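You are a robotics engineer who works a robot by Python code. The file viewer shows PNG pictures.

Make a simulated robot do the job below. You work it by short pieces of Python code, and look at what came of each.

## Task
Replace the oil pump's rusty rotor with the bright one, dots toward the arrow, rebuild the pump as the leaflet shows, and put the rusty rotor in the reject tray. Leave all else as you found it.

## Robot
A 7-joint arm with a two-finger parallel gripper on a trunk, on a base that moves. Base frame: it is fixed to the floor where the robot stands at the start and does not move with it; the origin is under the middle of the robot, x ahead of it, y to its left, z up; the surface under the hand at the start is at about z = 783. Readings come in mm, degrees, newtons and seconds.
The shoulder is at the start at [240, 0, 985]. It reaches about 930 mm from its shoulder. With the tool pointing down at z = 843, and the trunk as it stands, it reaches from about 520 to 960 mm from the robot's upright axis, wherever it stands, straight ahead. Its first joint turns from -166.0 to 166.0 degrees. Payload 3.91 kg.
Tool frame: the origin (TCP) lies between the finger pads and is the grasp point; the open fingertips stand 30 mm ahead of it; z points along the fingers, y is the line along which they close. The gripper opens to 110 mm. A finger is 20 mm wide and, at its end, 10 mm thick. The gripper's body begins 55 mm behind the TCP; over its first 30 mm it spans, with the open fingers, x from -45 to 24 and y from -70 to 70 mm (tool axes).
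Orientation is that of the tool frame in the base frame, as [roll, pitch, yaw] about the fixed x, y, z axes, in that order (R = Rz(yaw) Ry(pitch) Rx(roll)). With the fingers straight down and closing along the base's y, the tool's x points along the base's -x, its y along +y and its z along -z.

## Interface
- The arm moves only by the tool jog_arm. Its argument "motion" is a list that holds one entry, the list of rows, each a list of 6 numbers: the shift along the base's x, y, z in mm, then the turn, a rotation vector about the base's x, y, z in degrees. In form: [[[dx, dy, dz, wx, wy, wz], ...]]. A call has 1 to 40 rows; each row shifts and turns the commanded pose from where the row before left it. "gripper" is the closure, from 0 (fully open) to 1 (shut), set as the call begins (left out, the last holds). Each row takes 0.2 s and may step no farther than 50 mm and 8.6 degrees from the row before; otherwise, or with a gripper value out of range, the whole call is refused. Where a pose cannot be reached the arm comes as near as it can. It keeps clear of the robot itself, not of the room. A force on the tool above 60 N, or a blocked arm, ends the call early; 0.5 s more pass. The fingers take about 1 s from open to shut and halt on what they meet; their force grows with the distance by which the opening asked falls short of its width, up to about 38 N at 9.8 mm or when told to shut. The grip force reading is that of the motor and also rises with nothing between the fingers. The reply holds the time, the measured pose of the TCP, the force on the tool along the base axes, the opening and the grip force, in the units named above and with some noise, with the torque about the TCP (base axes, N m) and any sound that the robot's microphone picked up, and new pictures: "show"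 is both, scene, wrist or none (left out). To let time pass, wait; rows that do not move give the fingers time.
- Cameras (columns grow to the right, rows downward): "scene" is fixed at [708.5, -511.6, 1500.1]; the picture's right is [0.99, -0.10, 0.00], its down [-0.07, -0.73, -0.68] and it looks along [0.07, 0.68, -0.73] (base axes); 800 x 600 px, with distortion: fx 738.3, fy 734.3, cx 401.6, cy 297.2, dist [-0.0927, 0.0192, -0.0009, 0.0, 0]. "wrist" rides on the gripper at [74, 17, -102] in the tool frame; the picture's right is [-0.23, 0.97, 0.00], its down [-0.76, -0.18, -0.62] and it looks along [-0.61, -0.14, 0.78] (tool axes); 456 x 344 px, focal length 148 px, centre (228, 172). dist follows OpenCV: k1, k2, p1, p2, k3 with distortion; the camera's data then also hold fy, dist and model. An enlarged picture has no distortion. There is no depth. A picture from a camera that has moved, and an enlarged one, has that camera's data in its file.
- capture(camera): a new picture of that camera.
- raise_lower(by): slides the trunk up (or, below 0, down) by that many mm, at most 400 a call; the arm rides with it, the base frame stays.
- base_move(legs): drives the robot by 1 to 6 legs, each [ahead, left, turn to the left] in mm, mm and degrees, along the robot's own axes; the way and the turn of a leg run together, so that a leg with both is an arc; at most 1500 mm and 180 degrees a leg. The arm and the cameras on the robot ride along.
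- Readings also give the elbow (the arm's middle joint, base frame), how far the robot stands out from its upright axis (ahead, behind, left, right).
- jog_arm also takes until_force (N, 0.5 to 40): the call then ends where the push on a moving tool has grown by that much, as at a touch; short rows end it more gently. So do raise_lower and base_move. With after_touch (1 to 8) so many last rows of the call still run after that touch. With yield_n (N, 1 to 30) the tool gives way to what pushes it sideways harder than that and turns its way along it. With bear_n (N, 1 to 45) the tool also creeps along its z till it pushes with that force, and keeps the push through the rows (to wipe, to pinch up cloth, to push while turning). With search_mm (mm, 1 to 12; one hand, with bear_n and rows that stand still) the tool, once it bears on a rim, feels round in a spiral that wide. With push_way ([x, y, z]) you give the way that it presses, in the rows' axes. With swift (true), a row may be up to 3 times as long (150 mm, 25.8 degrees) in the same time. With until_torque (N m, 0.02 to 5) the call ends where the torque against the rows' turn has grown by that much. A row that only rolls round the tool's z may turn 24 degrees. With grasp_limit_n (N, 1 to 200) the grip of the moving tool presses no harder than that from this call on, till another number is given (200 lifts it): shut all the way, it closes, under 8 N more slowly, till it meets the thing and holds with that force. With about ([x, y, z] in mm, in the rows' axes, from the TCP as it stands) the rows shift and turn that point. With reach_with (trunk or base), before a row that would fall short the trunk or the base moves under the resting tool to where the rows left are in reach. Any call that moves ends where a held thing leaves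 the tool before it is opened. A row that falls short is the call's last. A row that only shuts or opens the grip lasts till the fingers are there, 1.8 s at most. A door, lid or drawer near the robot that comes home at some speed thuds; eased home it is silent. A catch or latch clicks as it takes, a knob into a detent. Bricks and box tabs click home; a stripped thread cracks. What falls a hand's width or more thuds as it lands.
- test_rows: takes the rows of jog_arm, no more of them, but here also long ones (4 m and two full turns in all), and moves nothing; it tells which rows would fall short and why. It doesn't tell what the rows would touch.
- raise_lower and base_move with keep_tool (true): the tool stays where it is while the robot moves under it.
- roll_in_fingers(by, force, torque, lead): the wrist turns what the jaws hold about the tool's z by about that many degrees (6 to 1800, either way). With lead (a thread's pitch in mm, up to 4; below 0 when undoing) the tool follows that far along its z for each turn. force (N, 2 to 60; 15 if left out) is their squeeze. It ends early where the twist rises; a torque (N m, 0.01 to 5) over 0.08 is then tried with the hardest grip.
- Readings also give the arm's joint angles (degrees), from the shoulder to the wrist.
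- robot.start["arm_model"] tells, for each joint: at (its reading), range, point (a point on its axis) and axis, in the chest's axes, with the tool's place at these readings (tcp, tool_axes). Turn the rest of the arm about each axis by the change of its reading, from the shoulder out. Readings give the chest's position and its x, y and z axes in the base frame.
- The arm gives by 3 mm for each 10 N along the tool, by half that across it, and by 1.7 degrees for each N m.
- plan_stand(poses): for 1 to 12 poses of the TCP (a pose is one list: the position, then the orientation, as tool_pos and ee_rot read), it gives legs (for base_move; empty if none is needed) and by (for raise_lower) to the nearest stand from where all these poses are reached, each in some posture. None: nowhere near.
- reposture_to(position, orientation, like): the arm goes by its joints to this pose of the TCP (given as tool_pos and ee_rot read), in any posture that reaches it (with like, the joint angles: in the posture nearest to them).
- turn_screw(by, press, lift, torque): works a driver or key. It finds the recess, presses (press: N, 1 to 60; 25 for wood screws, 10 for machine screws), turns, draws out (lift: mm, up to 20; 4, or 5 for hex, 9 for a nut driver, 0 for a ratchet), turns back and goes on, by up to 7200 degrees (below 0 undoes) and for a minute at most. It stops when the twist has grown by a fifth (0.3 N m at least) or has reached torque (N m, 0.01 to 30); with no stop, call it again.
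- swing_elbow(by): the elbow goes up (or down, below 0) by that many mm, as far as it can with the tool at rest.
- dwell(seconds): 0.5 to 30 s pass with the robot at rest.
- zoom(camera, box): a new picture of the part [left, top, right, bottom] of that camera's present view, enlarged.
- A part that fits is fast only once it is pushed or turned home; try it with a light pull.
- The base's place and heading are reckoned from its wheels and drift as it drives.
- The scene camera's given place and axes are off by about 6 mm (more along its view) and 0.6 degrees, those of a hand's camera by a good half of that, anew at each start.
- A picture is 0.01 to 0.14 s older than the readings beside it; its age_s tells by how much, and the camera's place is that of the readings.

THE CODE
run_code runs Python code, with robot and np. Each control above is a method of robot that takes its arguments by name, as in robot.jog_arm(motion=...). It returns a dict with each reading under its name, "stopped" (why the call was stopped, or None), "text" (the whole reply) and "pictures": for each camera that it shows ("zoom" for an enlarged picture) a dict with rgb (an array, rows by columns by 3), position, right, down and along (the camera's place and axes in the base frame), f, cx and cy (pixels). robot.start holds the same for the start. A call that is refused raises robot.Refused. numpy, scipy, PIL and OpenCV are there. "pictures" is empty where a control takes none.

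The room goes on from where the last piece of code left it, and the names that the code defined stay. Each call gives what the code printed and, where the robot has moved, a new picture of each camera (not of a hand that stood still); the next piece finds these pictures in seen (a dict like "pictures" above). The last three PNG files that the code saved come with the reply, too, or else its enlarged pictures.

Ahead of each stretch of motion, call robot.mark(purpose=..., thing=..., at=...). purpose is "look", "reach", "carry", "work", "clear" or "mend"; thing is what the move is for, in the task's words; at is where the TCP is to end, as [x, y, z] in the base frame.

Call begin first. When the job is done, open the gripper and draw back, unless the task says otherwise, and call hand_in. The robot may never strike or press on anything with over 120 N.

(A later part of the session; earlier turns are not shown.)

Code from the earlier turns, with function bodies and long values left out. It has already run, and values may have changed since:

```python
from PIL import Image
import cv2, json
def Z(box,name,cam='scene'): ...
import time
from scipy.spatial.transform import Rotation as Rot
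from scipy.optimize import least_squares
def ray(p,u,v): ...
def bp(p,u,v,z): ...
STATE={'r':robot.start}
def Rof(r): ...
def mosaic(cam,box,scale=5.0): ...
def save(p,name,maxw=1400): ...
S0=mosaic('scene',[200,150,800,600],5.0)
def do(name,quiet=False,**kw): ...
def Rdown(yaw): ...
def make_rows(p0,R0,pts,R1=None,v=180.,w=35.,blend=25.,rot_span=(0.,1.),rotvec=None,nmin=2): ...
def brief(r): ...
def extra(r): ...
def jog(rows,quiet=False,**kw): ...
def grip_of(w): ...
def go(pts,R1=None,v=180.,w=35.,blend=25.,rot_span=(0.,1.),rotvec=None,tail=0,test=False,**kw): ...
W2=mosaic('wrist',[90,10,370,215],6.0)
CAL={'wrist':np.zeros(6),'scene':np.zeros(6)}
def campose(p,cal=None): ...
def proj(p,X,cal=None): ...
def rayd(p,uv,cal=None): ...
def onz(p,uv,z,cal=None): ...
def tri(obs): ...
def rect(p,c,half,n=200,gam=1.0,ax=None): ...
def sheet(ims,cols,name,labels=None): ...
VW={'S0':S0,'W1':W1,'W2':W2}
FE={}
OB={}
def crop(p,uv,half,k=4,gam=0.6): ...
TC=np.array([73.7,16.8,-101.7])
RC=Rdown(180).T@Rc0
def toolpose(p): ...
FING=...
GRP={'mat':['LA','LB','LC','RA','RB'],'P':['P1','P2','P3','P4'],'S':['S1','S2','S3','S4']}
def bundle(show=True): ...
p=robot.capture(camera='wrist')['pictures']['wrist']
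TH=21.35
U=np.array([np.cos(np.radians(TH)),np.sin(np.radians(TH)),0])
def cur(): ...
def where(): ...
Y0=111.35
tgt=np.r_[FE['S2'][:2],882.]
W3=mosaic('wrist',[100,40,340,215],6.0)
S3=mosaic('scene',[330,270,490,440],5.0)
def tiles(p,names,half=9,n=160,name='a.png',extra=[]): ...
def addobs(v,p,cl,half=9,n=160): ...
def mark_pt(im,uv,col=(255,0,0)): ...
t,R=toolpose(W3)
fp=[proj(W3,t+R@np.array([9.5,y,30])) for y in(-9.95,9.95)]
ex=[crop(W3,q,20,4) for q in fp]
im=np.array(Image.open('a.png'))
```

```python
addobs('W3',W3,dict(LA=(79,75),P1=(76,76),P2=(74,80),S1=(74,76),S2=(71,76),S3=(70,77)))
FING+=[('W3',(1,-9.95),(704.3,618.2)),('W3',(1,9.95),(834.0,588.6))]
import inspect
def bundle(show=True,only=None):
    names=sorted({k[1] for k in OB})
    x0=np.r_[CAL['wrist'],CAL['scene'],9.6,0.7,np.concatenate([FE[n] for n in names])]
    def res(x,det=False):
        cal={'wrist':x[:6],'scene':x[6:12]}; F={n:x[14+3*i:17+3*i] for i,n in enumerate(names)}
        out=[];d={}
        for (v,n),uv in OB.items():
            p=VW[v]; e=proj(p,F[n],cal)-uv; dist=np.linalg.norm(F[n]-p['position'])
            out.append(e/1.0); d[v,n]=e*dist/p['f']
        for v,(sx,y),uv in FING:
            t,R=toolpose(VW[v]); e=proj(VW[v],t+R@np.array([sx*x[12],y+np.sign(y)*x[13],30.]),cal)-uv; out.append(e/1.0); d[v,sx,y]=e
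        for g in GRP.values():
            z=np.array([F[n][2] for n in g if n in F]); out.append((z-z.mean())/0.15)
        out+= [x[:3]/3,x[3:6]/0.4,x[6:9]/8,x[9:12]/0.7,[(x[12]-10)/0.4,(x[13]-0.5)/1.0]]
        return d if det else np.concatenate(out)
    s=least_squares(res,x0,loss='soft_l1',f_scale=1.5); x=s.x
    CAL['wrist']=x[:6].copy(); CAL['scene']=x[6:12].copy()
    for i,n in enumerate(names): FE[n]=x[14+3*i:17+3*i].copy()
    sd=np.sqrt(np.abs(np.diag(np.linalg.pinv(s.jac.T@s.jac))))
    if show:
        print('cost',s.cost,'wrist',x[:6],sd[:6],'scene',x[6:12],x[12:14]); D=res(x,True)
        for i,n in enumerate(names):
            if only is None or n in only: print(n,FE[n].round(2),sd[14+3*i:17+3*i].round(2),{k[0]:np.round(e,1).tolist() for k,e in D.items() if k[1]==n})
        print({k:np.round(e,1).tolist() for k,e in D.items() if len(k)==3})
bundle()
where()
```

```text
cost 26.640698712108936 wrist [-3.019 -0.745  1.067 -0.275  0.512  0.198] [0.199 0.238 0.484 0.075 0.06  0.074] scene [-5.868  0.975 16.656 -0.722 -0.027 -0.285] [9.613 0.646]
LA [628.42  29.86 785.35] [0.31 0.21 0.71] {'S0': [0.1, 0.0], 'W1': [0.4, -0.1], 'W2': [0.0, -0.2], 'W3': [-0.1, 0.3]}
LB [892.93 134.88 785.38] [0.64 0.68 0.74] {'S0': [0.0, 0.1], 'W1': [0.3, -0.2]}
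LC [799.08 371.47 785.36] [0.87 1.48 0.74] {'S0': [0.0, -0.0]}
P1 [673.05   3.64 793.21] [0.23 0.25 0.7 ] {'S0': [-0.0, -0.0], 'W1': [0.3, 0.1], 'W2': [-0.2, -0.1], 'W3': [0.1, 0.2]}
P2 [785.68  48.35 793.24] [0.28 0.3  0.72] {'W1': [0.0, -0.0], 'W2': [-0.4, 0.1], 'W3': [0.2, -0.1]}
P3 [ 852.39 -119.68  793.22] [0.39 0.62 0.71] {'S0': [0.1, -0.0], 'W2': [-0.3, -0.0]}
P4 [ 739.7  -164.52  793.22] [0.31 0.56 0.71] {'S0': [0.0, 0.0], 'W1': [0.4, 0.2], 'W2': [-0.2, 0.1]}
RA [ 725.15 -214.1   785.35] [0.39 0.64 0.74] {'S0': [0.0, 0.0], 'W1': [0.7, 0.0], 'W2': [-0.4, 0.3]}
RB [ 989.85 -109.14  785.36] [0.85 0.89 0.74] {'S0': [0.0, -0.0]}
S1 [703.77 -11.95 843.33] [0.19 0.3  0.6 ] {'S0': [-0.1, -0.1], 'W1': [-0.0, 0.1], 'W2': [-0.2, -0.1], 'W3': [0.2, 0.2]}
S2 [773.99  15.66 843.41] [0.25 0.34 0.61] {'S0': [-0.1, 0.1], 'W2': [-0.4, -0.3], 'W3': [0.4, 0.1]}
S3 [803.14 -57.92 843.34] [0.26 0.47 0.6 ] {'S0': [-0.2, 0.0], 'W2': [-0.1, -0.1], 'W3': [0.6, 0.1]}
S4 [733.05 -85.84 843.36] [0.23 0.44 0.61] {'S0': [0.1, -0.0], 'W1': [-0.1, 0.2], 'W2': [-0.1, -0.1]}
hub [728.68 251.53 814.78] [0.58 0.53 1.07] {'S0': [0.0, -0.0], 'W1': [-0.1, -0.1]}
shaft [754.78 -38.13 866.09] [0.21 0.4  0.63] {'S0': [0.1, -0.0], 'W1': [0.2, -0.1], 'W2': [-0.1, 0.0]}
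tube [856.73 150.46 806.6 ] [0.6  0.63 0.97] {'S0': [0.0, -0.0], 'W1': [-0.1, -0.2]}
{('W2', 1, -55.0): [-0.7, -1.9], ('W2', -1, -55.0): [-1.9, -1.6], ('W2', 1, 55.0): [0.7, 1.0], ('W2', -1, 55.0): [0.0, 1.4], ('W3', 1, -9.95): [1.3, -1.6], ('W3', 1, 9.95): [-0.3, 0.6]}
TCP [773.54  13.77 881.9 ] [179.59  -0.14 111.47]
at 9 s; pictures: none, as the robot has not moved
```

```python
def campose_nom(p):
    R=np.stack([p['right'],p['down'],p['along']],1).astype(float)
    u,_,vt=np.linalg.svd(R); return np.array(p['position'],float),u@vt
def toolpose(p,off=None):
    o,R=campose_nom(p); Rt=R@RC.T; t=o-Rt@TC
    off=p.get('off') if off is None else off
    if off is not None: t=t+off[:3]; Rt=Rot.from_rotvec(off[3:],degrees=True).as_matrix()@Rt
    return t,Rt
def campose(p,cal=None):
    if p['cam']=='wrist':
        t,Rt=toolpose(p); o,R=t+Rt@TC,Rt@RC
    else: o,R=campose_nom(p)
    c=(cal or CAL)[p['cam']]
    return o+R@c[:3], R@Rot.from_rotvec(c[3:],degrees=True).as_matrix()
def bundle(show=True,only=None):
    names=sorted({k[1] for k in OB}); wv=[v for v in VW if VW[v]['cam']=='wrist']; nf=14+3*len(names)
    x0=np.r_[CAL['wrist'],CAL['scene'],9.6,0.7,np.concatenate([FE[n] for n in names]),np.concatenate([VW[v].get('off',np.zeros(6)) for v in wv])]
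    def res(x,det=False):
        cal={'wrist':x[:6],'scene':x[6:12]}; F={n:x[14+3*i:17+3*i] for i,n in enumerate(names)}
        for i,v in enumerate(wv): VW[v]['off']=x[nf+6*i:nf+6*i+6].copy()
        out=[];d={}
        for v,p in VW.items():
            ks=[k for k in OB if k[0]==v]
            if not ks: continue
            X=np.array([F[k[1]] for k in ks]); e=proj(p,X,cal)-np.array([OB[k] for k in ks]); out.append(e.ravel()/0.7)
            if det:
                for k,ee,XX in zip(ks,e,X): d[k]=ee*np.linalg.norm(XX-p['position'])/p['f']
        for v,(sx,y),uv in FING:
            t,R=toolpose(VW[v]); e=proj(VW[v],t+R@np.array([sx*x[12],y+np.sign(y)*x[13],30.]),cal)-uv; out.append(e/0.7); d[v,sx,y]=e
        for g in GRP.values():
            z=np.array([F[n][2] for n in g if n in F]); out.append((z-z.mean())/0.1)
        out+= [x[:3]/3,x[3:6]/0.4,x[6:9]/8,x[9:12]/0.7,[(x[12]-10)/0.4,(x[13]-0.5)/1.0,(F['LA'][2]-783)/0.5]]
        out.append((x[nf:].reshape(-1,6)/np.array([.6,.6,.6,.1,.1,.1])).ravel())
        return d if det else np.concatenate(out)
    s=least_squares(res,x0,loss='soft_l1',f_scale=2); x=s.x; D=res(x,True)
    CAL['wrist']=x[:6].copy(); CAL['scene']=x[6:12].copy(); STATE['fing']=x[12:14].copy()
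    for i,n in enumerate(names): FE[n]=x[14+3*i:17+3*i].copy()
    sd=np.sqrt(np.abs(np.diag(np.linalg.pinv(s.jac.T@s.jac))))
    if show:
        print('cost',s.cost,'wrist',x[:6],sd[:6],'scene',x[6:12],x[12:14])
        for i,n in enumerate(names):
            if only is None or n in only: print(n,FE[n].round(2),sd[14+3*i:17+3*i].round(2),{k[0]:np.round(e,1).tolist() for k,e in D.items() if k[1]==n})
        print({k:np.round(e,1).tolist() for k,e in D.items() if len(k)==3})
        for v in wv:
            p=VW[v]; t,R=toolpose(p,np.zeros(6))
            print(v,'off',p['off'].round(2),'reading-cam',(np.array(p['read']['tool_pos'])-t).round(2),Rot.from_matrix(Rof(p['read'])@R.T).as_rotvec(degrees=True).round(2))
bundle(only=['LA','S1','S2','S3','S4','shaft','hub'])
```

```text
cost 13.600077134773029 wrist [-2.374 -0.881  0.448 -0.328  0.234  0.427] [0.298 0.283 0.322 0.103 0.103 0.056] scene [-8.543  1.199  9.475 -0.79   0.185  0.021] [9.658 0.81 ]
LA [627.23  29.8  783.35] [0.51 0.52 0.49] {'S0': [0.0, -0.0], 'W1': [0.2, -0.4], 'W2': [0.1, -0.0], 'W3': [-0.0, 0.1]}
S1 [703.16 -12.9  841.81] [0.44 0.54 0.46] {'S0': [-0.0, -0.0], 'W1': [-0.2, 0.2], 'W2': [-0.0, 0.1], 'W3': [0.0, -0.1]}
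S2 [774.29  14.59 841.85] [0.45 0.51 0.46] {'S0': [0.0, 0.1], 'W2': [-0.1, -0.2], 'W3': [0.0, 0.1]}
S3 [803.22 -59.93 841.82] [0.51 0.65 0.46] {'S0': [-0.1, 0.0], 'W2': [0.1, 0.1], 'W3': [0.0, -0.0]}
S4 [732.13 -87.56 841.82] [0.48 0.68 0.46] {'S0': [0.0, -0.0], 'W1': [-0.4, 0.2], 'W2': [-0.0, -0.1]}
hub [729.89 252.55 812.98] [0.62 0.68 0.77] {'S0': [-0.0, 0.0], 'W1': [0.0, 0.0]}
shaft [754.38 -39.52 864.67] [0.46 0.6  0.47] {'S0': [-0.0, 0.0], 'W1': [0.2, -0.1], 'W2': [0.0, 0.0]}
{('W2', 1, -55.0): [0.1, 0.0], ('W2', -1, -55.0): [-0.6, -0.1], ('W2', 1, 55.0): [0.0, -0.3], ('W2', -1, 55.0): [0.1, 0.3], ('W3', 1, -9.95): [0.2, -0.6], ('W3', 1, 9.95): [-0.1, 0.6]}
W1 off [-0.09  1.11  0.07  0.07  0.    0.01] reading-cam [ 0.16  0.48 -0.03] [ 0.06 -0.15  0.08]
W2 off [-0.38 -0.46 -0.39 -0.05 -0.01 -0.03] reading-cam [0.23 0.03 2.15] [-0.1  -0.   -0.04]
W3 off [ 0.54 -0.44 -0.14  0.    0.04  0.08] reading-cam [ 1.36 -0.67  0.5 ] [-0.08  0.09  0.13]
at 9 s; pictures: none, as the robot has not moved
```

```python
def rel(d,rv=(0,0,0),v=40.,w=25.,tail=0,**kw):
    rows=make_rows(np.zeros(3),np.eye(3),[np.array(d,float)] if np.ndim(d[0])==0 else d,None,v,w,rotvec=rv)
    if tail: rows=np.r_[rows,np.zeros((tail,6))]
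    for i in range(0,len(rows),40):
        r=jog(rows[i:i+40],**kw)
        if r['stopped']: break
    return r
t,R=toolpose(W3)
d=np.r_[FE['S2'][:2],866.6]-t
rv=Rot.from_matrix(Rdown(Y0)@R.T).as_rotvec(degrees=True)
print(d,rv)
r=rel(d,rv,v=25,until_force=6)
r=jog(np.zeros((3,6)),gripper=1.0)
where()
def wview(box=(190,110,270,175),scale=6.0): return mosaic('wrist',list(box),scale)
W4=wview((170,100,290,200)); save(W4,'a.png')
```

```text
[  0.212   1.258 -15.163] [-0.285  0.296 -0.2  ]
t 10.5 pos [774.6, 15.2, 867.9] rot [-179.7, 0.2, 111.1] F [0.5, -0.1, 0.0] T [0.02, 0.02, -0.01] w 19.9 gf 0.1 stop None | j [53.2, 100.1, -80.8, 124.9, -76.3, 92.0, -38.3] elbow [633.8, -318.3, 1053.8] joints allow a turn about the tool's z of: [220.0, -130.0]
t 11.7 pos [774.2, 15.1, 867.9] rot [-179.6, 0.2, 111.2] F [-1.6, -0.9, -0.4] T [-0.02, 0.03, -0.01] w 14.2 gf 38.0 stop None | j [53.2, 100.1, -80.8, 124.9, -76.3, 92.0, -38.3] elbow [633.8, -318.3, 1053.8] mean force: [-0.64, -0.23, 0.07] / joints allow a turn about the tool's z of: [220.0, -130.0]
TCP [774.15  14.97 866.19] [-179.59   -0.03  111.09]
at 12 s; pictures: scene, wrist, a.png
```

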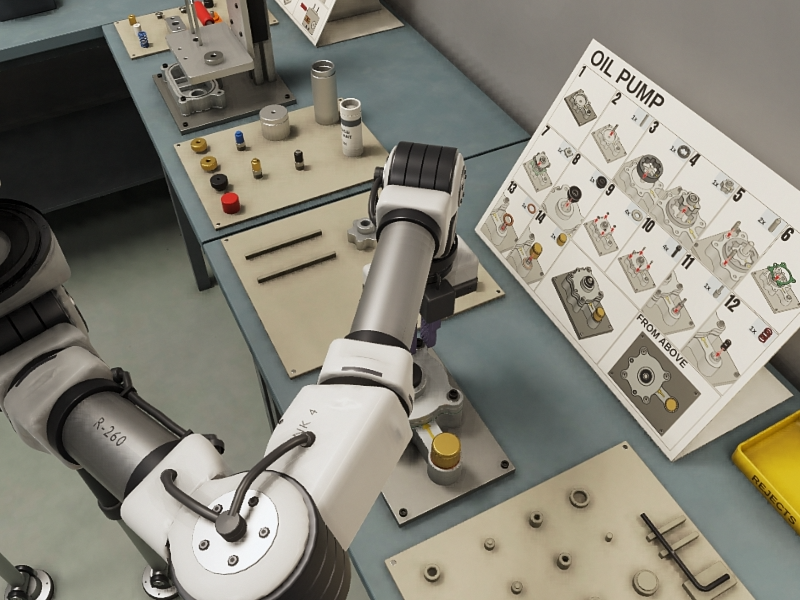

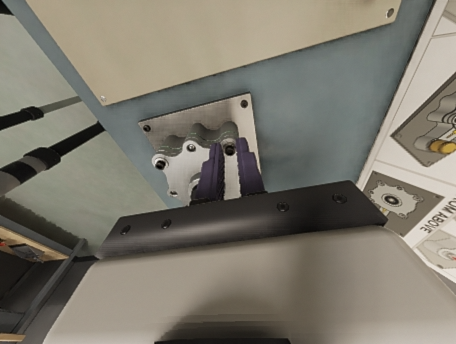

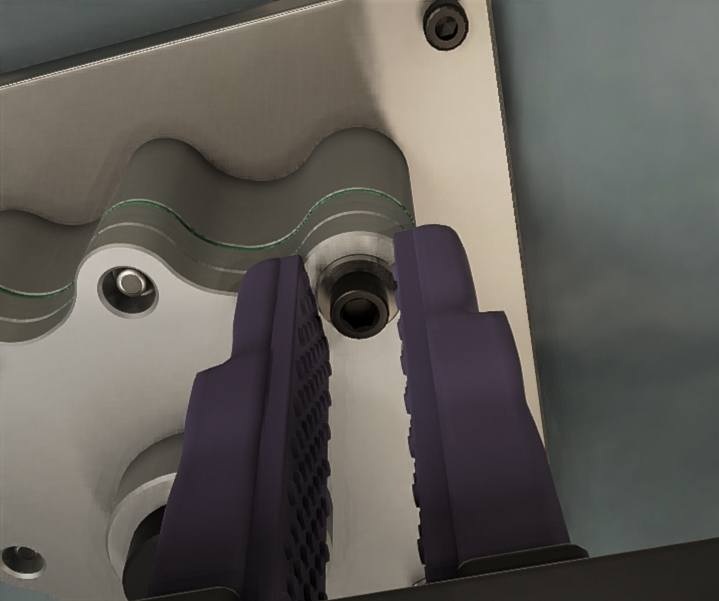

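```python
from scipy.ndimage import map_coordinates, gaussian_filter
def gray(p):
    if 'g' not in p: p['g']=gaussian_filter(np.log(p['rgb'].astype(np.float32)+12),(0.8,0.8,0))
    return p['g']
def samp(p,uv):
    g=gray(p); return np.stack([map_coordinates(g[...,k],[uv[...,1],uv[...,0]],order=1,mode='nearest') for k in range(3)],-1)
def circ(c,r,a=None):
    a=np.linspace(0,360,73) if a is None else np.asarray(a,float); a=np.radians(a)
    return np.asarray(c,float)+np.stack([r*np.cos(a),r*np.sin(a),0*a],-1)
def edges(p,c,r,a=None,srch=0.8,pol=0,thr=0.0):
    """edge points (pixels) near a level circle"""
    a=np.arange(0,360,5.) if a is None else np.asarray(a,float)
    dr=np.arange(-srch,srch+1e-6,0.04); ar=np.radians(a)
    X=np.asarray(c,float)+(r+dr)[None,:,None]*np.stack([np.cos(ar),np.sin(ar),0*ar],-1)[:,None,:]
    uv=proj(p,X); I=samp(p,uv); Gd=np.gradient(I,axis=1)
    g=np.linalg.norm(Gd,axis=-1) if pol==0 else pol*Gd.mean(-1)
    g=gaussian_filter(g,(0,1.5)); k=g.argmax(1); ok=(k>0)&(k<len(dr)-1)&(g.max(1)>thr)
    return uv[np.arange(len(a)),k][ok]
def fitcirc(views,c,r,fixz=False,fixr=False,srch=0.8,it=3,show=None):
    """views: list of (picture, angles or None, polarity)"""
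    x=np.r_[c,r].astype(float)
    for i in range(it):
        E=[(p,edges(p,x[:3],x[3],a,srch if i==0 else min(srch,0.45),pol)) for p,a,pol in views]
        def res(y):
            return np.concatenate([np.linalg.norm((onz(p,e,y[2])-y[:3])[:,:2],axis=1)-y[3] for p,e in E]+[[(y[2]-c[2])*(100 if fixz else 0.001),(y[3]-r)*(100 if fixr else 0.001)]])
        s=least_squares(res,x,loss='cauchy',f_scale=0.08); x=s.x
    return x,float(np.median(np.abs(s.fun[:-2]))),sum(len(e) for _,e in E)
def over(p,curves,c,half=60,k=3,gam=0.6):
    uv0=proj(p,c) if len(c)==3 else np.array(c); im=crop(p,uv0,half,k,gam).copy()
    cols=[(255,0,0),(0,255,0),(0,160,255),(255,255,0),(255,0,255),(0,255,255)]
    for i,X in enumerate(curves):
        q=(proj(p,X)-uv0)*k+half*k-0.5
        for a in q: cv2.circle(im,(int(a[0]*16),int(a[1]*16)),12,cols[i%6],-1,cv2.LINE_AA,4)
    return im
def pnp(p,obs,sig=(.8,.8,.8,.08,.08,.08)):
    """obs: list of (3D point, pixel); sets the view's small offset"""
    X=np.array([o[0] for o in obs]); uv=np.array([o[1] for o in obs])
    def res(x):
        p['off']=x; return np.r_[(proj(p,X)-uv).ravel()/0.7,x/np.array(sig)]
    s=least_squares(res,np.zeros(6),loss='soft_l1',f_scale=2); p['off']=s.x
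    return s.x.round(2),(s.fun[:-6]*0.7).round(1)
a36=np.arange(0,360,10)
def screwc(n,zw=6.0): 
    c=FE[n]; return [circ(c,4.6,a36),circ(c-[0,0,zw],7.25,a36),circ(c-[0,0,zw+1.6],7.25,a36)]
ims=[over(S0,screwc('S2'),FE['S2']-[0,0,3],50,4),over(W2,screwc('S2'),FE['S2']-[0,0,3],50,4),over(W3,screwc('S2'),FE['S2']-[0,0,3],66,3),over(W4,screwc('S2'),FE['S2']-[0,0,3],66,3),
     over(S0,screwc('S3'),FE['S3']-[0,0,3],50,4),over(S0,screwc('S1'),FE['S1']-[0,0,3],50,4)]
sheet(ims,3,'a.png')
```

```text
at 12 s; pictures: a.png
```

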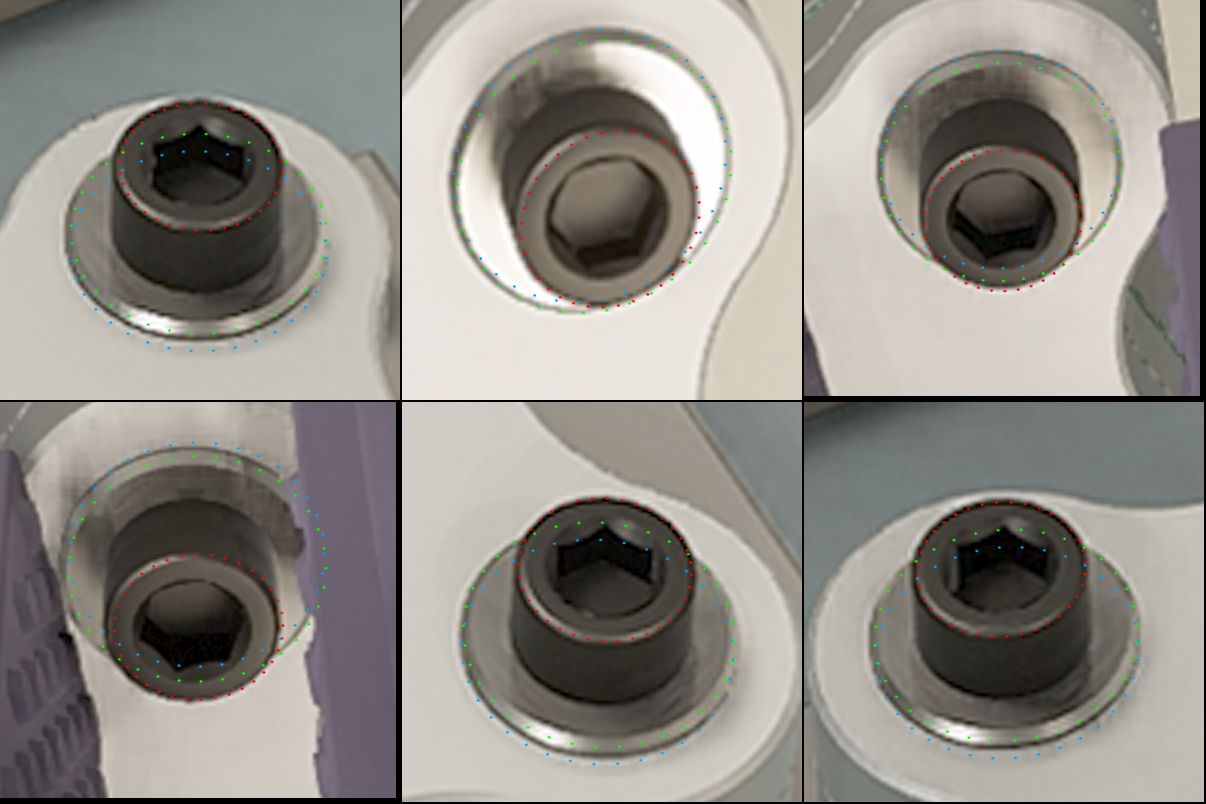

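```python
robot.mark(purpose='mend',thing='cover screw (grip the head, not the washer)',at=[774.3,14.6,867.6])
r=jog([[0,0,0,0,0,0],[0,0,0,0,0,0],[0,-0.2,0.7,0,0,0],[0,-0.2,0.6,0,0,0]],gripper=grip_of(18))
r=jog(np.zeros((2,6)),gripper=1.0)
where()
W5=wview((170,100,290,200)); save(W5,'a.png')
```

```text
t 13.1 pos [775.3, 15.0, 868.0] rot [-179.6, 0.2, 111.2] F [-0.3, 1.3, 0.7] T [0.0, 0.0, -0.01] w 17.7 gf 0.0 stop None | j [53.2, 100.2, -80.7, 124.8, -76.1, 92.1, -38.4] elbow [633.8, -318.3, 1053.8] joints allow a turn about the tool's z of: [220.0, -130.0]
t 14.3 pos [775.6, 14.4, 869.2] rot [-179.6, 0.2, 111.2] F [-0.3, 0.5, 5.2] T [-0.01, 0.08, 0.02] w 8.7 gf 38.3 stop None | j [53.3, 100.2, -80.6, 124.8, -76.1, 92.1, -38.5] elbow [633.8, -318.3, 1053.8] mean force: [0.31, 0.04, 2.24] / joints allow a turn about the tool's z of: [220.0, -130.0]
TCP [775.39  14.89 869.48] [-179.7     0.07  111.09]
at 17 s; pictures: scene, wrist, a.png
```

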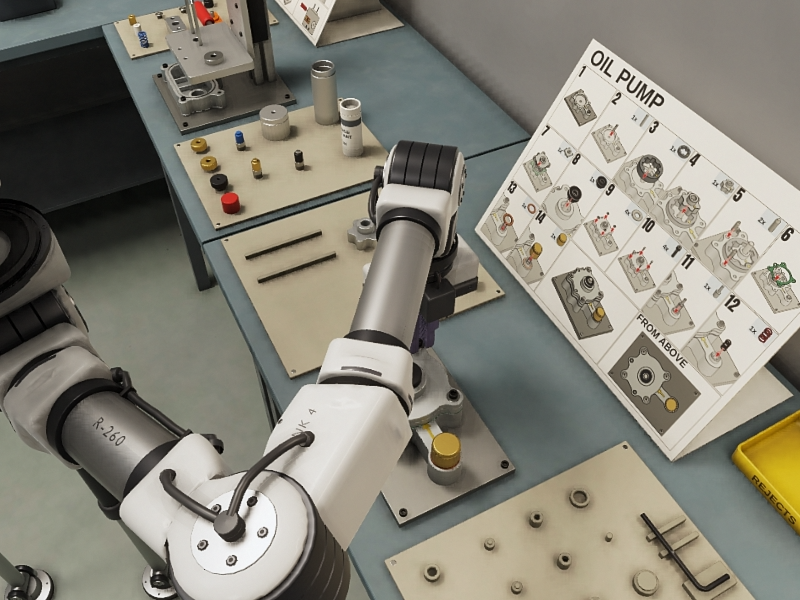

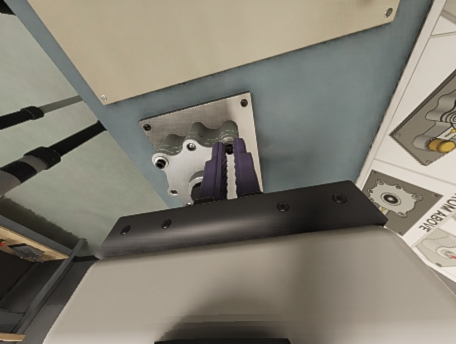

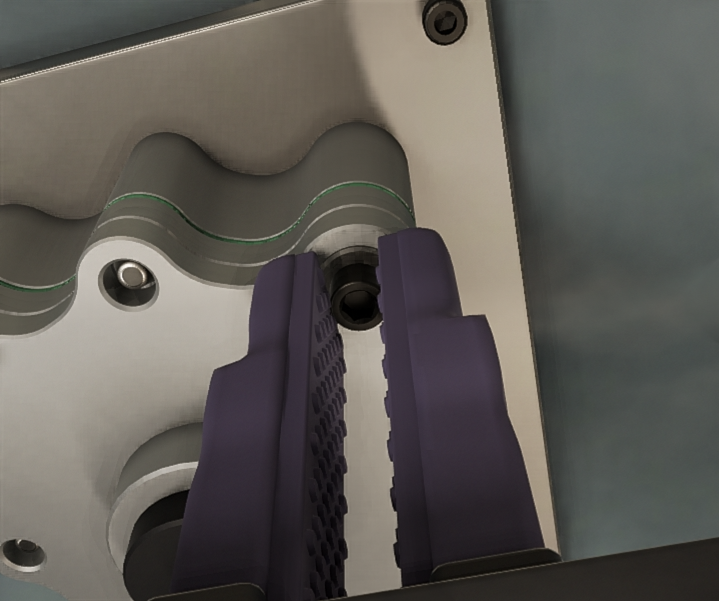

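```python
CEN=np.mean([FE[k] for k in('S1','S2','S3','S4')],0)
zc=834.6
# dowel holes in the cover top, boss, seal
def guess(p,uv,z,disp=1400): s=p['rgb'].shape[1]/disp; return onz(p,(np.array(uv)+.5)*s-.5,z)
D1=guess(W2,(666,541),zc); D2=guess(W2,(563,753),zc); print(D1,D2)
C={}
for n,c in(('D1',D1),('D2',D2)):
    C[n]=fitcirc([(S0,None,1),(W2,None,1),(W3,None,1)],c,4.8,srch=1.0); print(n,C[n])
far=np.arange(10,170,4.); near=np.arange(190,350,4.)
ax=FE['shaft'][:2]
C['seal']=fitcirc([(S0,far,1),(W2,near+10,1)],np.r_[ax,853.],17.3,srch=2,fixr=False); print('seal',C['seal'])
ims=[]
for p in (S0,W2):
    cv=[circ(C[n][0][:3],C[n][0][3],a36) for n in C]+[circ(np.r_[ax,zc],22.5,a36),circ(np.r_[ax,zc+10],22.5,a36)]
    ims.append(over(p,cv,np.r_[CEN[:2],840],330,1))
sheet(ims,2,'a.png')
```

```text
[735.246   9.48  834.6  ] [711.387 -60.692 834.6  ]
D1 (array([735.299,   9.392, 834.001,   4.472]), 0.04650280910632354, 203)
D2 (array([711.202, -61.261, 833.877,   4.498]), 0.06665177498220043, 197)
seal (array([754.316, -39.334, 856.209,  16.975]), 0.043856054054456806, 80)
at 17 s; pictures: a.png
```

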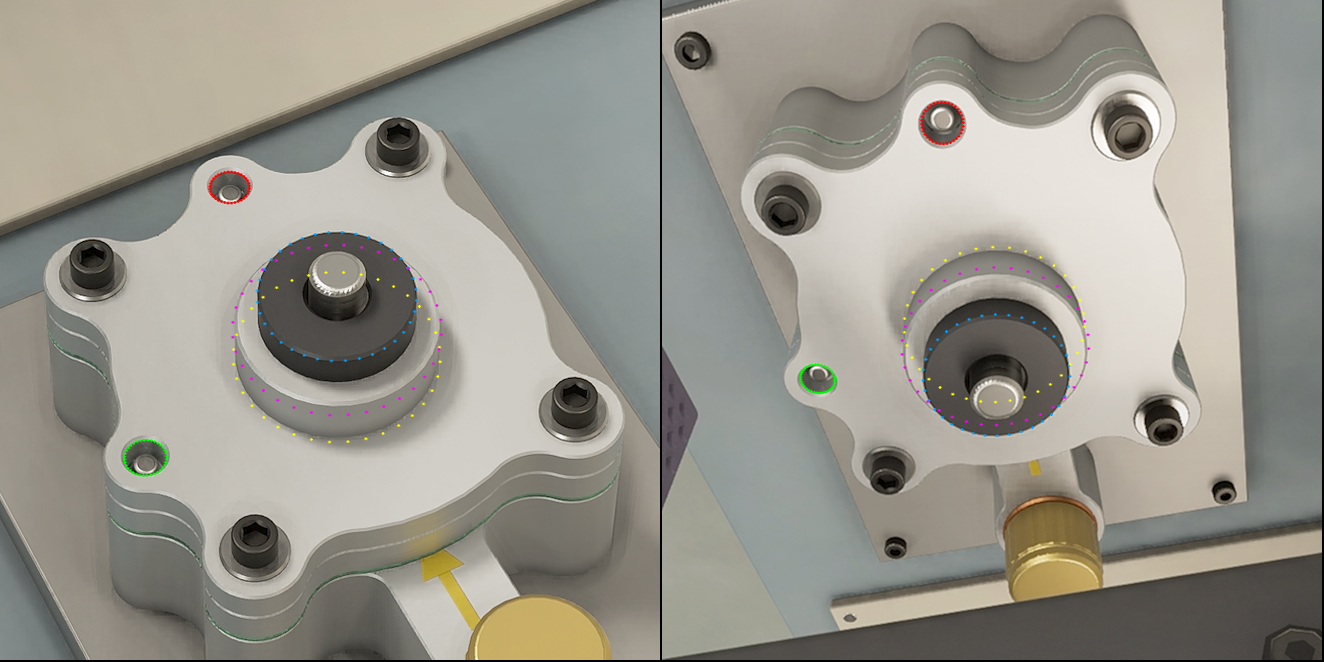

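```python
def farang(p,c,span=80):
    o,_=campose(p); d=np.asarray(c)[:2]-o[:2]; a=np.degrees(np.arctan2(d[1],d[0])); return a+np.arange(-span,span+1,4.)
def hidden(p,X):
    """True where the gripper hides the point (wrist views)"""
    X=np.atleast_2d(X); uv=proj(p,X); h,w=p['rgb'].shape[:2]
    bad=(uv[:,0]<6)|(uv[:,1]<6)|(uv[:,0]>w-7)|(uv[:,1]>h-7)
    if p['cam']!='wrist': return bad
    t,R=toolpose(p); wd=p['read']['gripper_width']/2
    x=(uv[:,0]-p['cx'])/p['f']; y=(uv[:,1]-p['cy'])/p['f']
    bad|= y>0.135-0.148*x
    for s in(-1,1):
        pts=np.array([[a,s*b,z] for a in(-11,11) for b,z in((wd-0.5,31),(wd+12,31),(wd+20,8),(wd-0.5,-55),(wd+22,-55))])
        hull=cv2.convexHull(proj(p,t+pts@R.T).astype(np.float32))
        bad|=np.array([cv2.pointPolygonTest(hull,(float(a),float(b)),False)>=0 for a,b in uv])
    return bad
def findcirc(p,c,r,kind='full',pol=0,rng=2.5,minfrac=0.45):
    c=np.asarray(c,float); a=farang(p,c) if kind=='far' else (np.arange(0,360,5.) if kind=='full' else np.asarray(kind,float))
    ok=~hidden(p,circ(c,r+0.5,a))
    if ok.mean()<minfrac: return None
    a=a[ok]; g=np.arange(-rng,rng+.01,0.15); dx,dy=np.meshgrid(g,g); cc=c+np.stack([dx,dy,0*dx],-1)
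    e=circ([0,0,0],1,a)
    Ii=samp(p,proj(p,cc[:,:,None,:]+e*(r-0.22))); Io=samp(p,proj(p,cc[:,:,None,:]+e*(r+0.22)))
    D=Io-Ii; s=np.linalg.norm(D,axis=-1) if pol==0 else np.maximum(pol*D.mean(-1),0)
    sc_=np.sqrt(s).mean(-1); k=np.unravel_index(sc_.argmax(),sc_.shape)
    x,med,n=fitcirc([(p,a,pol)],cc[k],r,fixz=True,fixr=True,srch=0.45,it=2)
    return x[:3],med,n/len(a),float(sc_.max())
LM={}
for n in('P1','P2','P3','P4'):
    vs=[(p,farang(p,FE[n]),1) for p in(S0,W2,W3) if not hidden(p,FE[n])[0] and not(n=='P2' and p is S0)]
    x,med,k=fitcirc(vs,FE[n]-[0,0,0.3],4.2,fixz=True,srch=0.7); print(n,x,med,k,FE[n]); LM[n]=(FE[n]-[0,0,0.3],4.2,'far',1)
for n in('S1','S2','S3','S4'):
    vs=[(p,farang(p,FE[n],60),1) for p in(S0,W2)]
    x,med,k=fitcirc(vs,FE[n]-[0,0,0.4],4.75,fixz=True,srch=0.7); print(n,x,med,k,FE[n])
x,med,k=fitcirc([(p,None,0) for p in(S0,W2,W3)],FE['LA'],2.9,fixz=True); print('LA',x,med,k)
```

```text
P1 [672.09    3.15  790.93    4.169] 0.051591674486197725 123 [672.171   3.016 791.23 ]
P2 [786.344  47.418 790.93    3.973] 0.03999579322745306 82 [786.287  47.581 791.23 ]
P3 [ 852.485 -122.616  790.932    4.148] 0.047121392220331515 81 [ 852.331 -122.635  791.232]
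P4 [ 738.329 -166.898  790.934    4.095] 0.03512174044727345 80 [ 738.328 -167.077  791.234]
S1 [703.048 -12.791 841.414   4.966] 0.027610265596305972 60 [703.158 -12.9   841.814]
S2 [774.165  14.81  841.449   4.915] 0.03178264833631017 62 [774.293  14.591 841.849]
S3 [803.268 -59.926 841.424   4.91 ] 0.033104873013189096 62 [803.224 -59.933 841.824]
S4 [732.151 -87.55  841.421   4.928] 0.03469796852270868 62 [732.131 -87.562 841.821]
LA [627.255  29.641 783.352   2.937] 0.06957577305706453 169
at 17 s; pictures: none, as the robot has not moved
```

```python
for n in('P1','P2','P3','P4'): LM[n]=(FE[n]-[0,0,0.3],4.1,'far',1)
for n in('S1','S2','S3','S4'): LM[n]=(FE[n]-[0,0,0.4],4.93,'far',1)
for n in('D1','D2'): LM[n]=(C[n][0][:3],C[n][0][3],'full',1)
for n in('LA','LB','RA','RB'): LM[n]=(FE[n],2.94,'full',0)
def locate(p,skip=(),verbose=True,rng=2.5):
    p['off']=np.zeros(6); obs=[];nm=[]
    for n,(c,r,kind,pol) in LM.items():
        if n in skip: continue
        f=findcirc(p,c,r,kind,pol,rng)
        if f is None or f[1]>0.12 or f[2]<0.7: continue
        obs.append((c,proj(p,f[0]))); nm.append(n)
    if not obs: print('no landmarks'); return toolpose(p)
    off,e=pnp(p,obs); t,R=toolpose(p)
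    if verbose: print('located TCP',t.round(2),Rot.from_matrix(R).as_euler('xyz',degrees=True).round(2),'off',off,'reading-true',(np.array(p['read']['tool_pos'])-t).round(1),dict(zip(nm,np.abs(e.reshape(-1,2)).max(1).tolist())))
    return t,R
for p in(W2,W3,W4,W5):
    q=dict(p); locate(q)
    if p in () : pass
r=do('dwell',quiet=True,seconds=0.5); print(brief(r)); where()
W6=wview((100,80,290,205)); locate(W6)
```

```text
located TCP [744.58   0.73 924.59] [-179.84   -0.01  111.48] off [-0.29 -0.54 -0.26  0.01  0.   -0.07] reading-true [0.5 0.6 2.4] {'P1': 0.6, 'P2': 0.5, 'P3': 0.3, 'P4': 0.6, 'S1': 0.3, 'S2': 0.9, 'S3': 0.2, 'S4': 0.2, 'D1': 0.3, 'D2': 0.3, 'LA': 0.4}
located TCP [774.1   13.24 881.86] [179.59  -0.18 111.5 ] off [ 0.56 -0.53 -0.04  0.03  0.02  0.02] reading-true [ 0.8 -0.1  0.5] {'P1': 0.6, 'P2': 0.7, 'S1': 0.9, 'S2': 0.9, 'D1': 0.4, 'D2': 0.2, 'LA': 0.4}
located TCP [774.44  15.04 866.03] [-179.61   -0.05  111.08] off [ 0.29  0.06 -0.16  0.03 -0.01 -0.01] reading-true [-0.2  0.1  1.9] {'P2': 0.1, 'S2': 0.6, 'D1': 0.2, 'D2': 0.4}
located TCP [774.47  14.63 867.54] [-179.71    0.06  111.11] off [-0.9  -0.26 -1.94  0.01  0.02  0.03] reading-true [ 1.1 -0.2  1.7] {'P2': 0.4, 'D1': 0.1, 'D2': 0.2}
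t 21.0 pos [775.6, 14.4, 869.2] rot [-179.6, 0.2, 111.2] F [0.3, -0.7, 6.0] T [-0.01, 0.04, -0.01] w 8.7 gf 38.2 stop None | j [53.3, 100.2, -80.6, 124.8, -76.1, 92.1, -38.5] elbow [633.8, -318.3, 1053.8]
TCP [775.37  14.9  869.48] [-179.74    0.08  111.09]
located TCP [774.67  14.63 867.28] [-179.63    0.03  111.11] off [-0.71 -0.26 -2.2   0.01  0.13  0.03] reading-true [ 0.9 -0.2  1.9] {'P1': 1.0, 'P2': 0.7, 'S1': 0.4, 'D1': 0.9, 'D2': 0.7, 'LA': 0.6}
at 25 s; pictures: scene, wrist, 166_zoom.png, 167_zoom.png, 168_zoom.png
```

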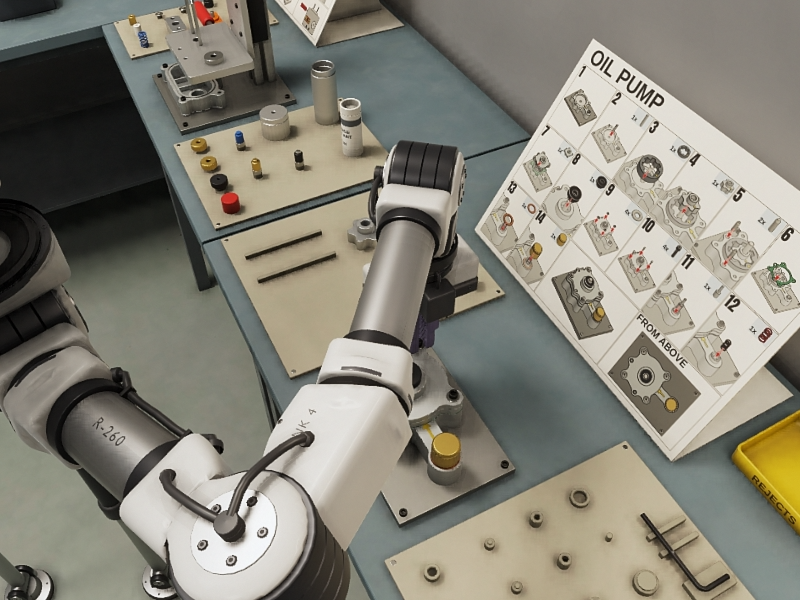

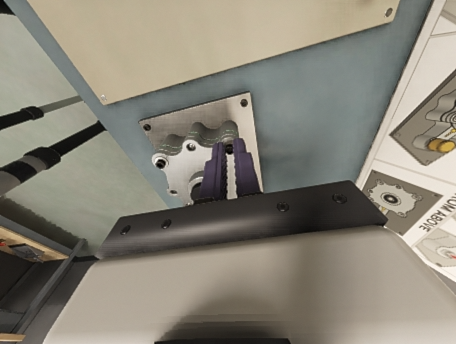

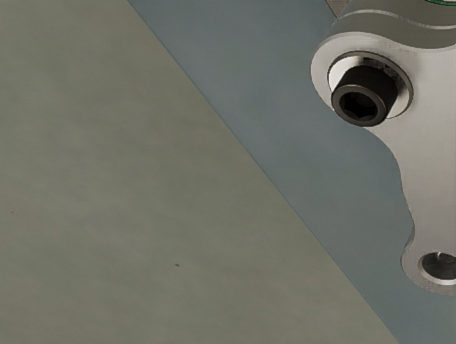

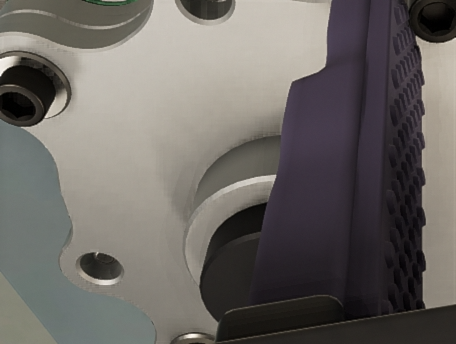

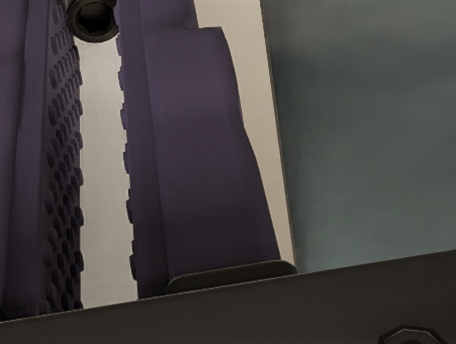

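```python
robot.mark(purpose='work',thing='cover screw (undo)',at=[774.3,14.6,867.4])
r=jog([[0,0,0,0,0,2.5]]*12+[[0,0,0,0,0,0]]*2,until_torque=0.3)
W7=wview((100,80,290,205)); locate(W7)
sheet([rect(p,FE['S2'],10,300,0.5) for p in (W3,W6,W7)],3,'a.png')
```

```text
t 28.9 pos [775.7, 14.6, 869.1] rot [-179.9, 0.1, 141.0] F [-0.3, -0.8, 3.8] T [0.03, 0.03, -0.05] w 8.7 gf 37.9 stop None | j [52.9, 97.6, -79.3, 125.0, -77.7, 94.4, -67.6] elbow [640.7, -318.5, 1040.7] mean force: [-0.39, 0.78, 3.56] / joints allow a turn about the tool's z of: [250.0, -100.0]
located TCP [774.73  14.78 867.25] [-179.87    0.11  140.89] off [-0.67  1.37 -1.   -0.06  0.05 -0.03] reading-true [ 1.  -0.2  1.9] {'P2': 0.7, 'P4': 0.5, 'S1': 0.9, 'S4': 1.0, 'D1': 2.1, 'D2': 2.2}
at 33 s; pictures: scene, wrist, a.png
```

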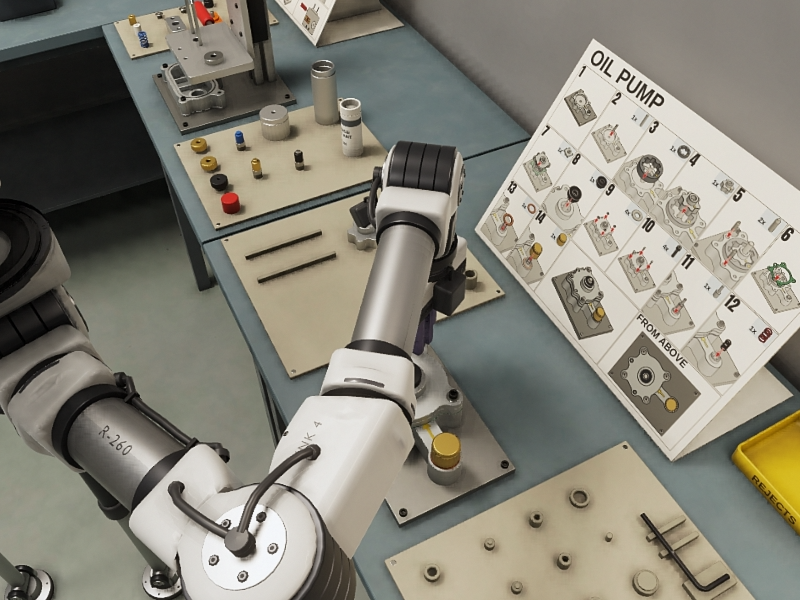

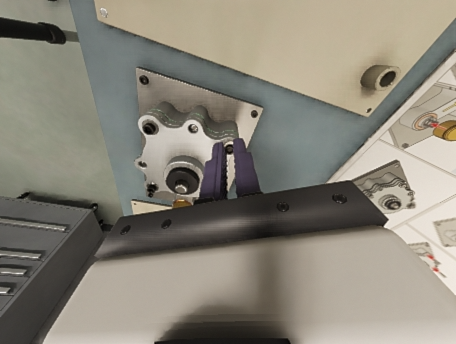

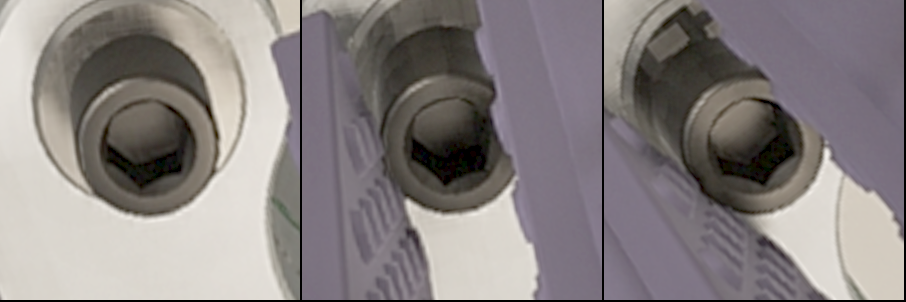

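```python
r=do('roll_in_fingers',by=-1080,force=15,lead=-1.0)
W8=wview((100,80,330,205)); locate(W8,skip=('S2',))
save(W8,'a.png',1100)
```

```text
roll_in_fingers -> time_s: 101.8
tool_pos: [774.3, 15.1, 872.9]
ee_rot: [-179.5, 0.3, -137.7]
contact_force: [0.1, -1.0, 0.3]
mean force: [-0.09, -0.14, -0.23]
torque: [0.0, -0.03, -0.01]
gripper_width: 16.0
grip_force: 0.0
joint angles: [52.3, 94.1, -76.7, 125.4, -79.5, 98.3, -147.9]
elbow: [642.3, -320.5, 1019.3]
trunk travel left (down, up): [-499.0, 183.0]
robot x, y, heading: [154.4, -56.7, 0.1]
stands out: [672.0, 340.0, 340.0, 340.0]
chest position: [297.0, -55.7, 985.2]
chest axes: [[1.0, 0.0014, 0.0], [-0.0014, 1.0, 0.0], [0.0, 0.0, 1.0]]
fingers rolled: -980.0
strokes: 6
located TCP [773.72  14.9  871.29] [-179.47    0.36 -137.82] off [-0.05  0.26  0.23  0.06 -0.02 -0.16] reading-true [0.6 0.2 1.6] {'P3': 0.8, 'S3': 0.9, 'D1': 1.1, 'RB': 0.9}
at 102 s; pictures: scene, wrist, a.png
```

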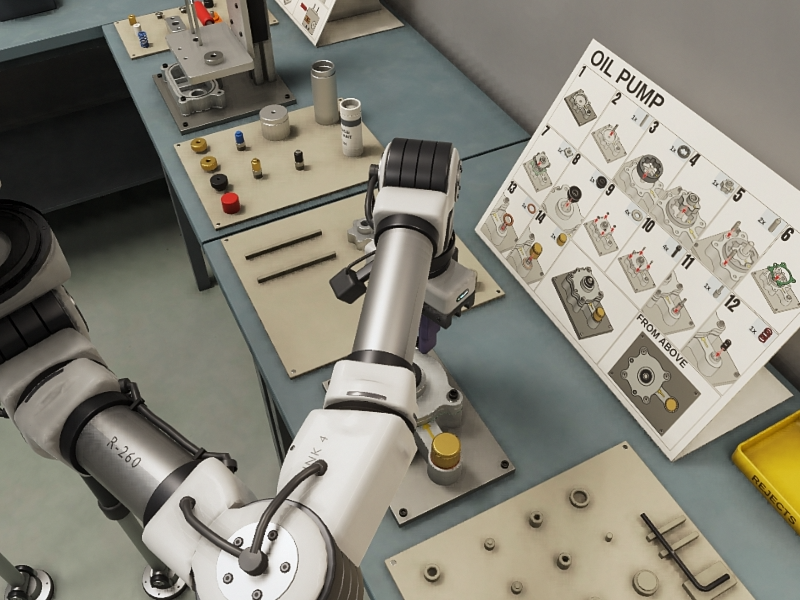

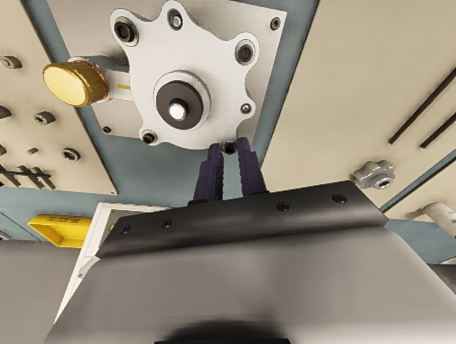

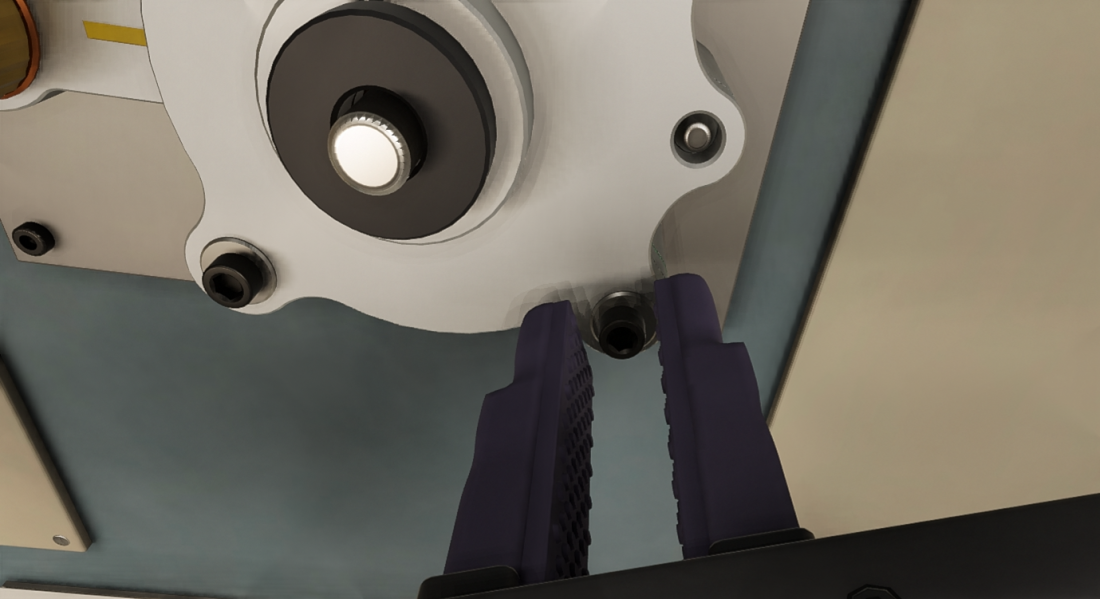

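```python
def headz(p,xy,z0,rng=4,r=4.93,span=60):
    zs=np.arange(z0-rng,z0+rng,0.05); best=[]
    for z in zs:
        c=np.r_[xy[:2],z-0.4]; a=farang(p,c,span); ok=~hidden(p,circ(c,r+.4,a)) if z==zs[0] else ok
        e=circ([0,0,0],1,a[ok]); D=(samp(p,proj(p,c+e*(r+.22)))-samp(p,proj(p,c+e*(r-.22)))).mean(-1)
        best.append(np.sqrt(np.maximum(D,0)).mean())
    k=int(np.argmax(best)); return round(zs[k],2),round(best[k],2)
print(headz(W8,FE['S2'],844))
Sx=mosaic('scene',[370,290,470,380],6.0)
z=headz(W8,FE['S2'],844)[0]
cv=[circ(np.r_[FE['S2'][:2],z],4.6,a36),circ(np.r_[FE['S2'][:2],835.9],7.2,a36)]
sheet([over(W8,cv,FE['S2'],66,3),over(Sx,cv,FE['S2'],66,3)],2,'a.png')
```

```text
(np.float64(844.8), np.float32(0.91))
at 102 s; pictures: a.png
```

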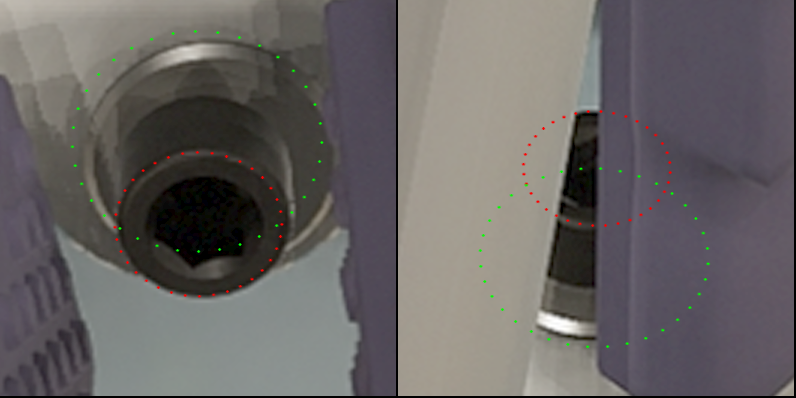

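```python
t0=time.time()
r=rel([0.4,-0.2,-1.5],v=10)
r=do('roll_in_fingers',quiet=True,by=-1800,force=15,lead=-1.0); print(brief(r),extra(r),time.time()-t0)
W9=wview((100,60,330,205)); locate(W9,skip=('S2',))
print(headz(W9,FE['S2'],848,6))
save(W9,'a.png',1100)
```

```text
t 102.5 pos [774.4, 14.3, 870.7] rot [-179.5, 0.3, -137.7] F [0.4, -0.5, 1.0] T [-0.02, 0.02, -0.02] w 16.0 gf 0.0 stop None | j [52.5, 94.0, -76.8, 125.5, -79.7, 98.2, -148.0] elbow [644.8, -320.0, 1014.6] joints allow a turn about the tool's z of: [330.0, -20.0]
t 142.0 pos [774.0, 14.1, 876.5] rot [-180.0, 0.5, -137.8] F [-0.8, -0.7, 0.4] T [0.01, -0.03, 0.0] w 9.0 gf 22.5 stop it has come off its thread and is still held | j [52.5, 94.7, -76.4, 125.1, -78.6, 98.1, -148.2] elbow [642.2, -320.6, 1021.1] fingers rolled: -540.0 / strokes: 4 / stopped: it has come off its thread and is still held 148.6960871219635
located TCP [773.85  14.4  875.23] [-179.87    0.36 -137.84] off [ 0.5   0.05  0.06  0.04 -0.09 -0.04] reading-true [ 0.2 -0.3  1.3] {'P3': 0.5, 'S3': 0.8, 'D1': 0.6, 'RB': 1.3}
(np.float64(851.35), np.float32(1.12))
at 142 s; pictures: scene, wrist, a.png
```

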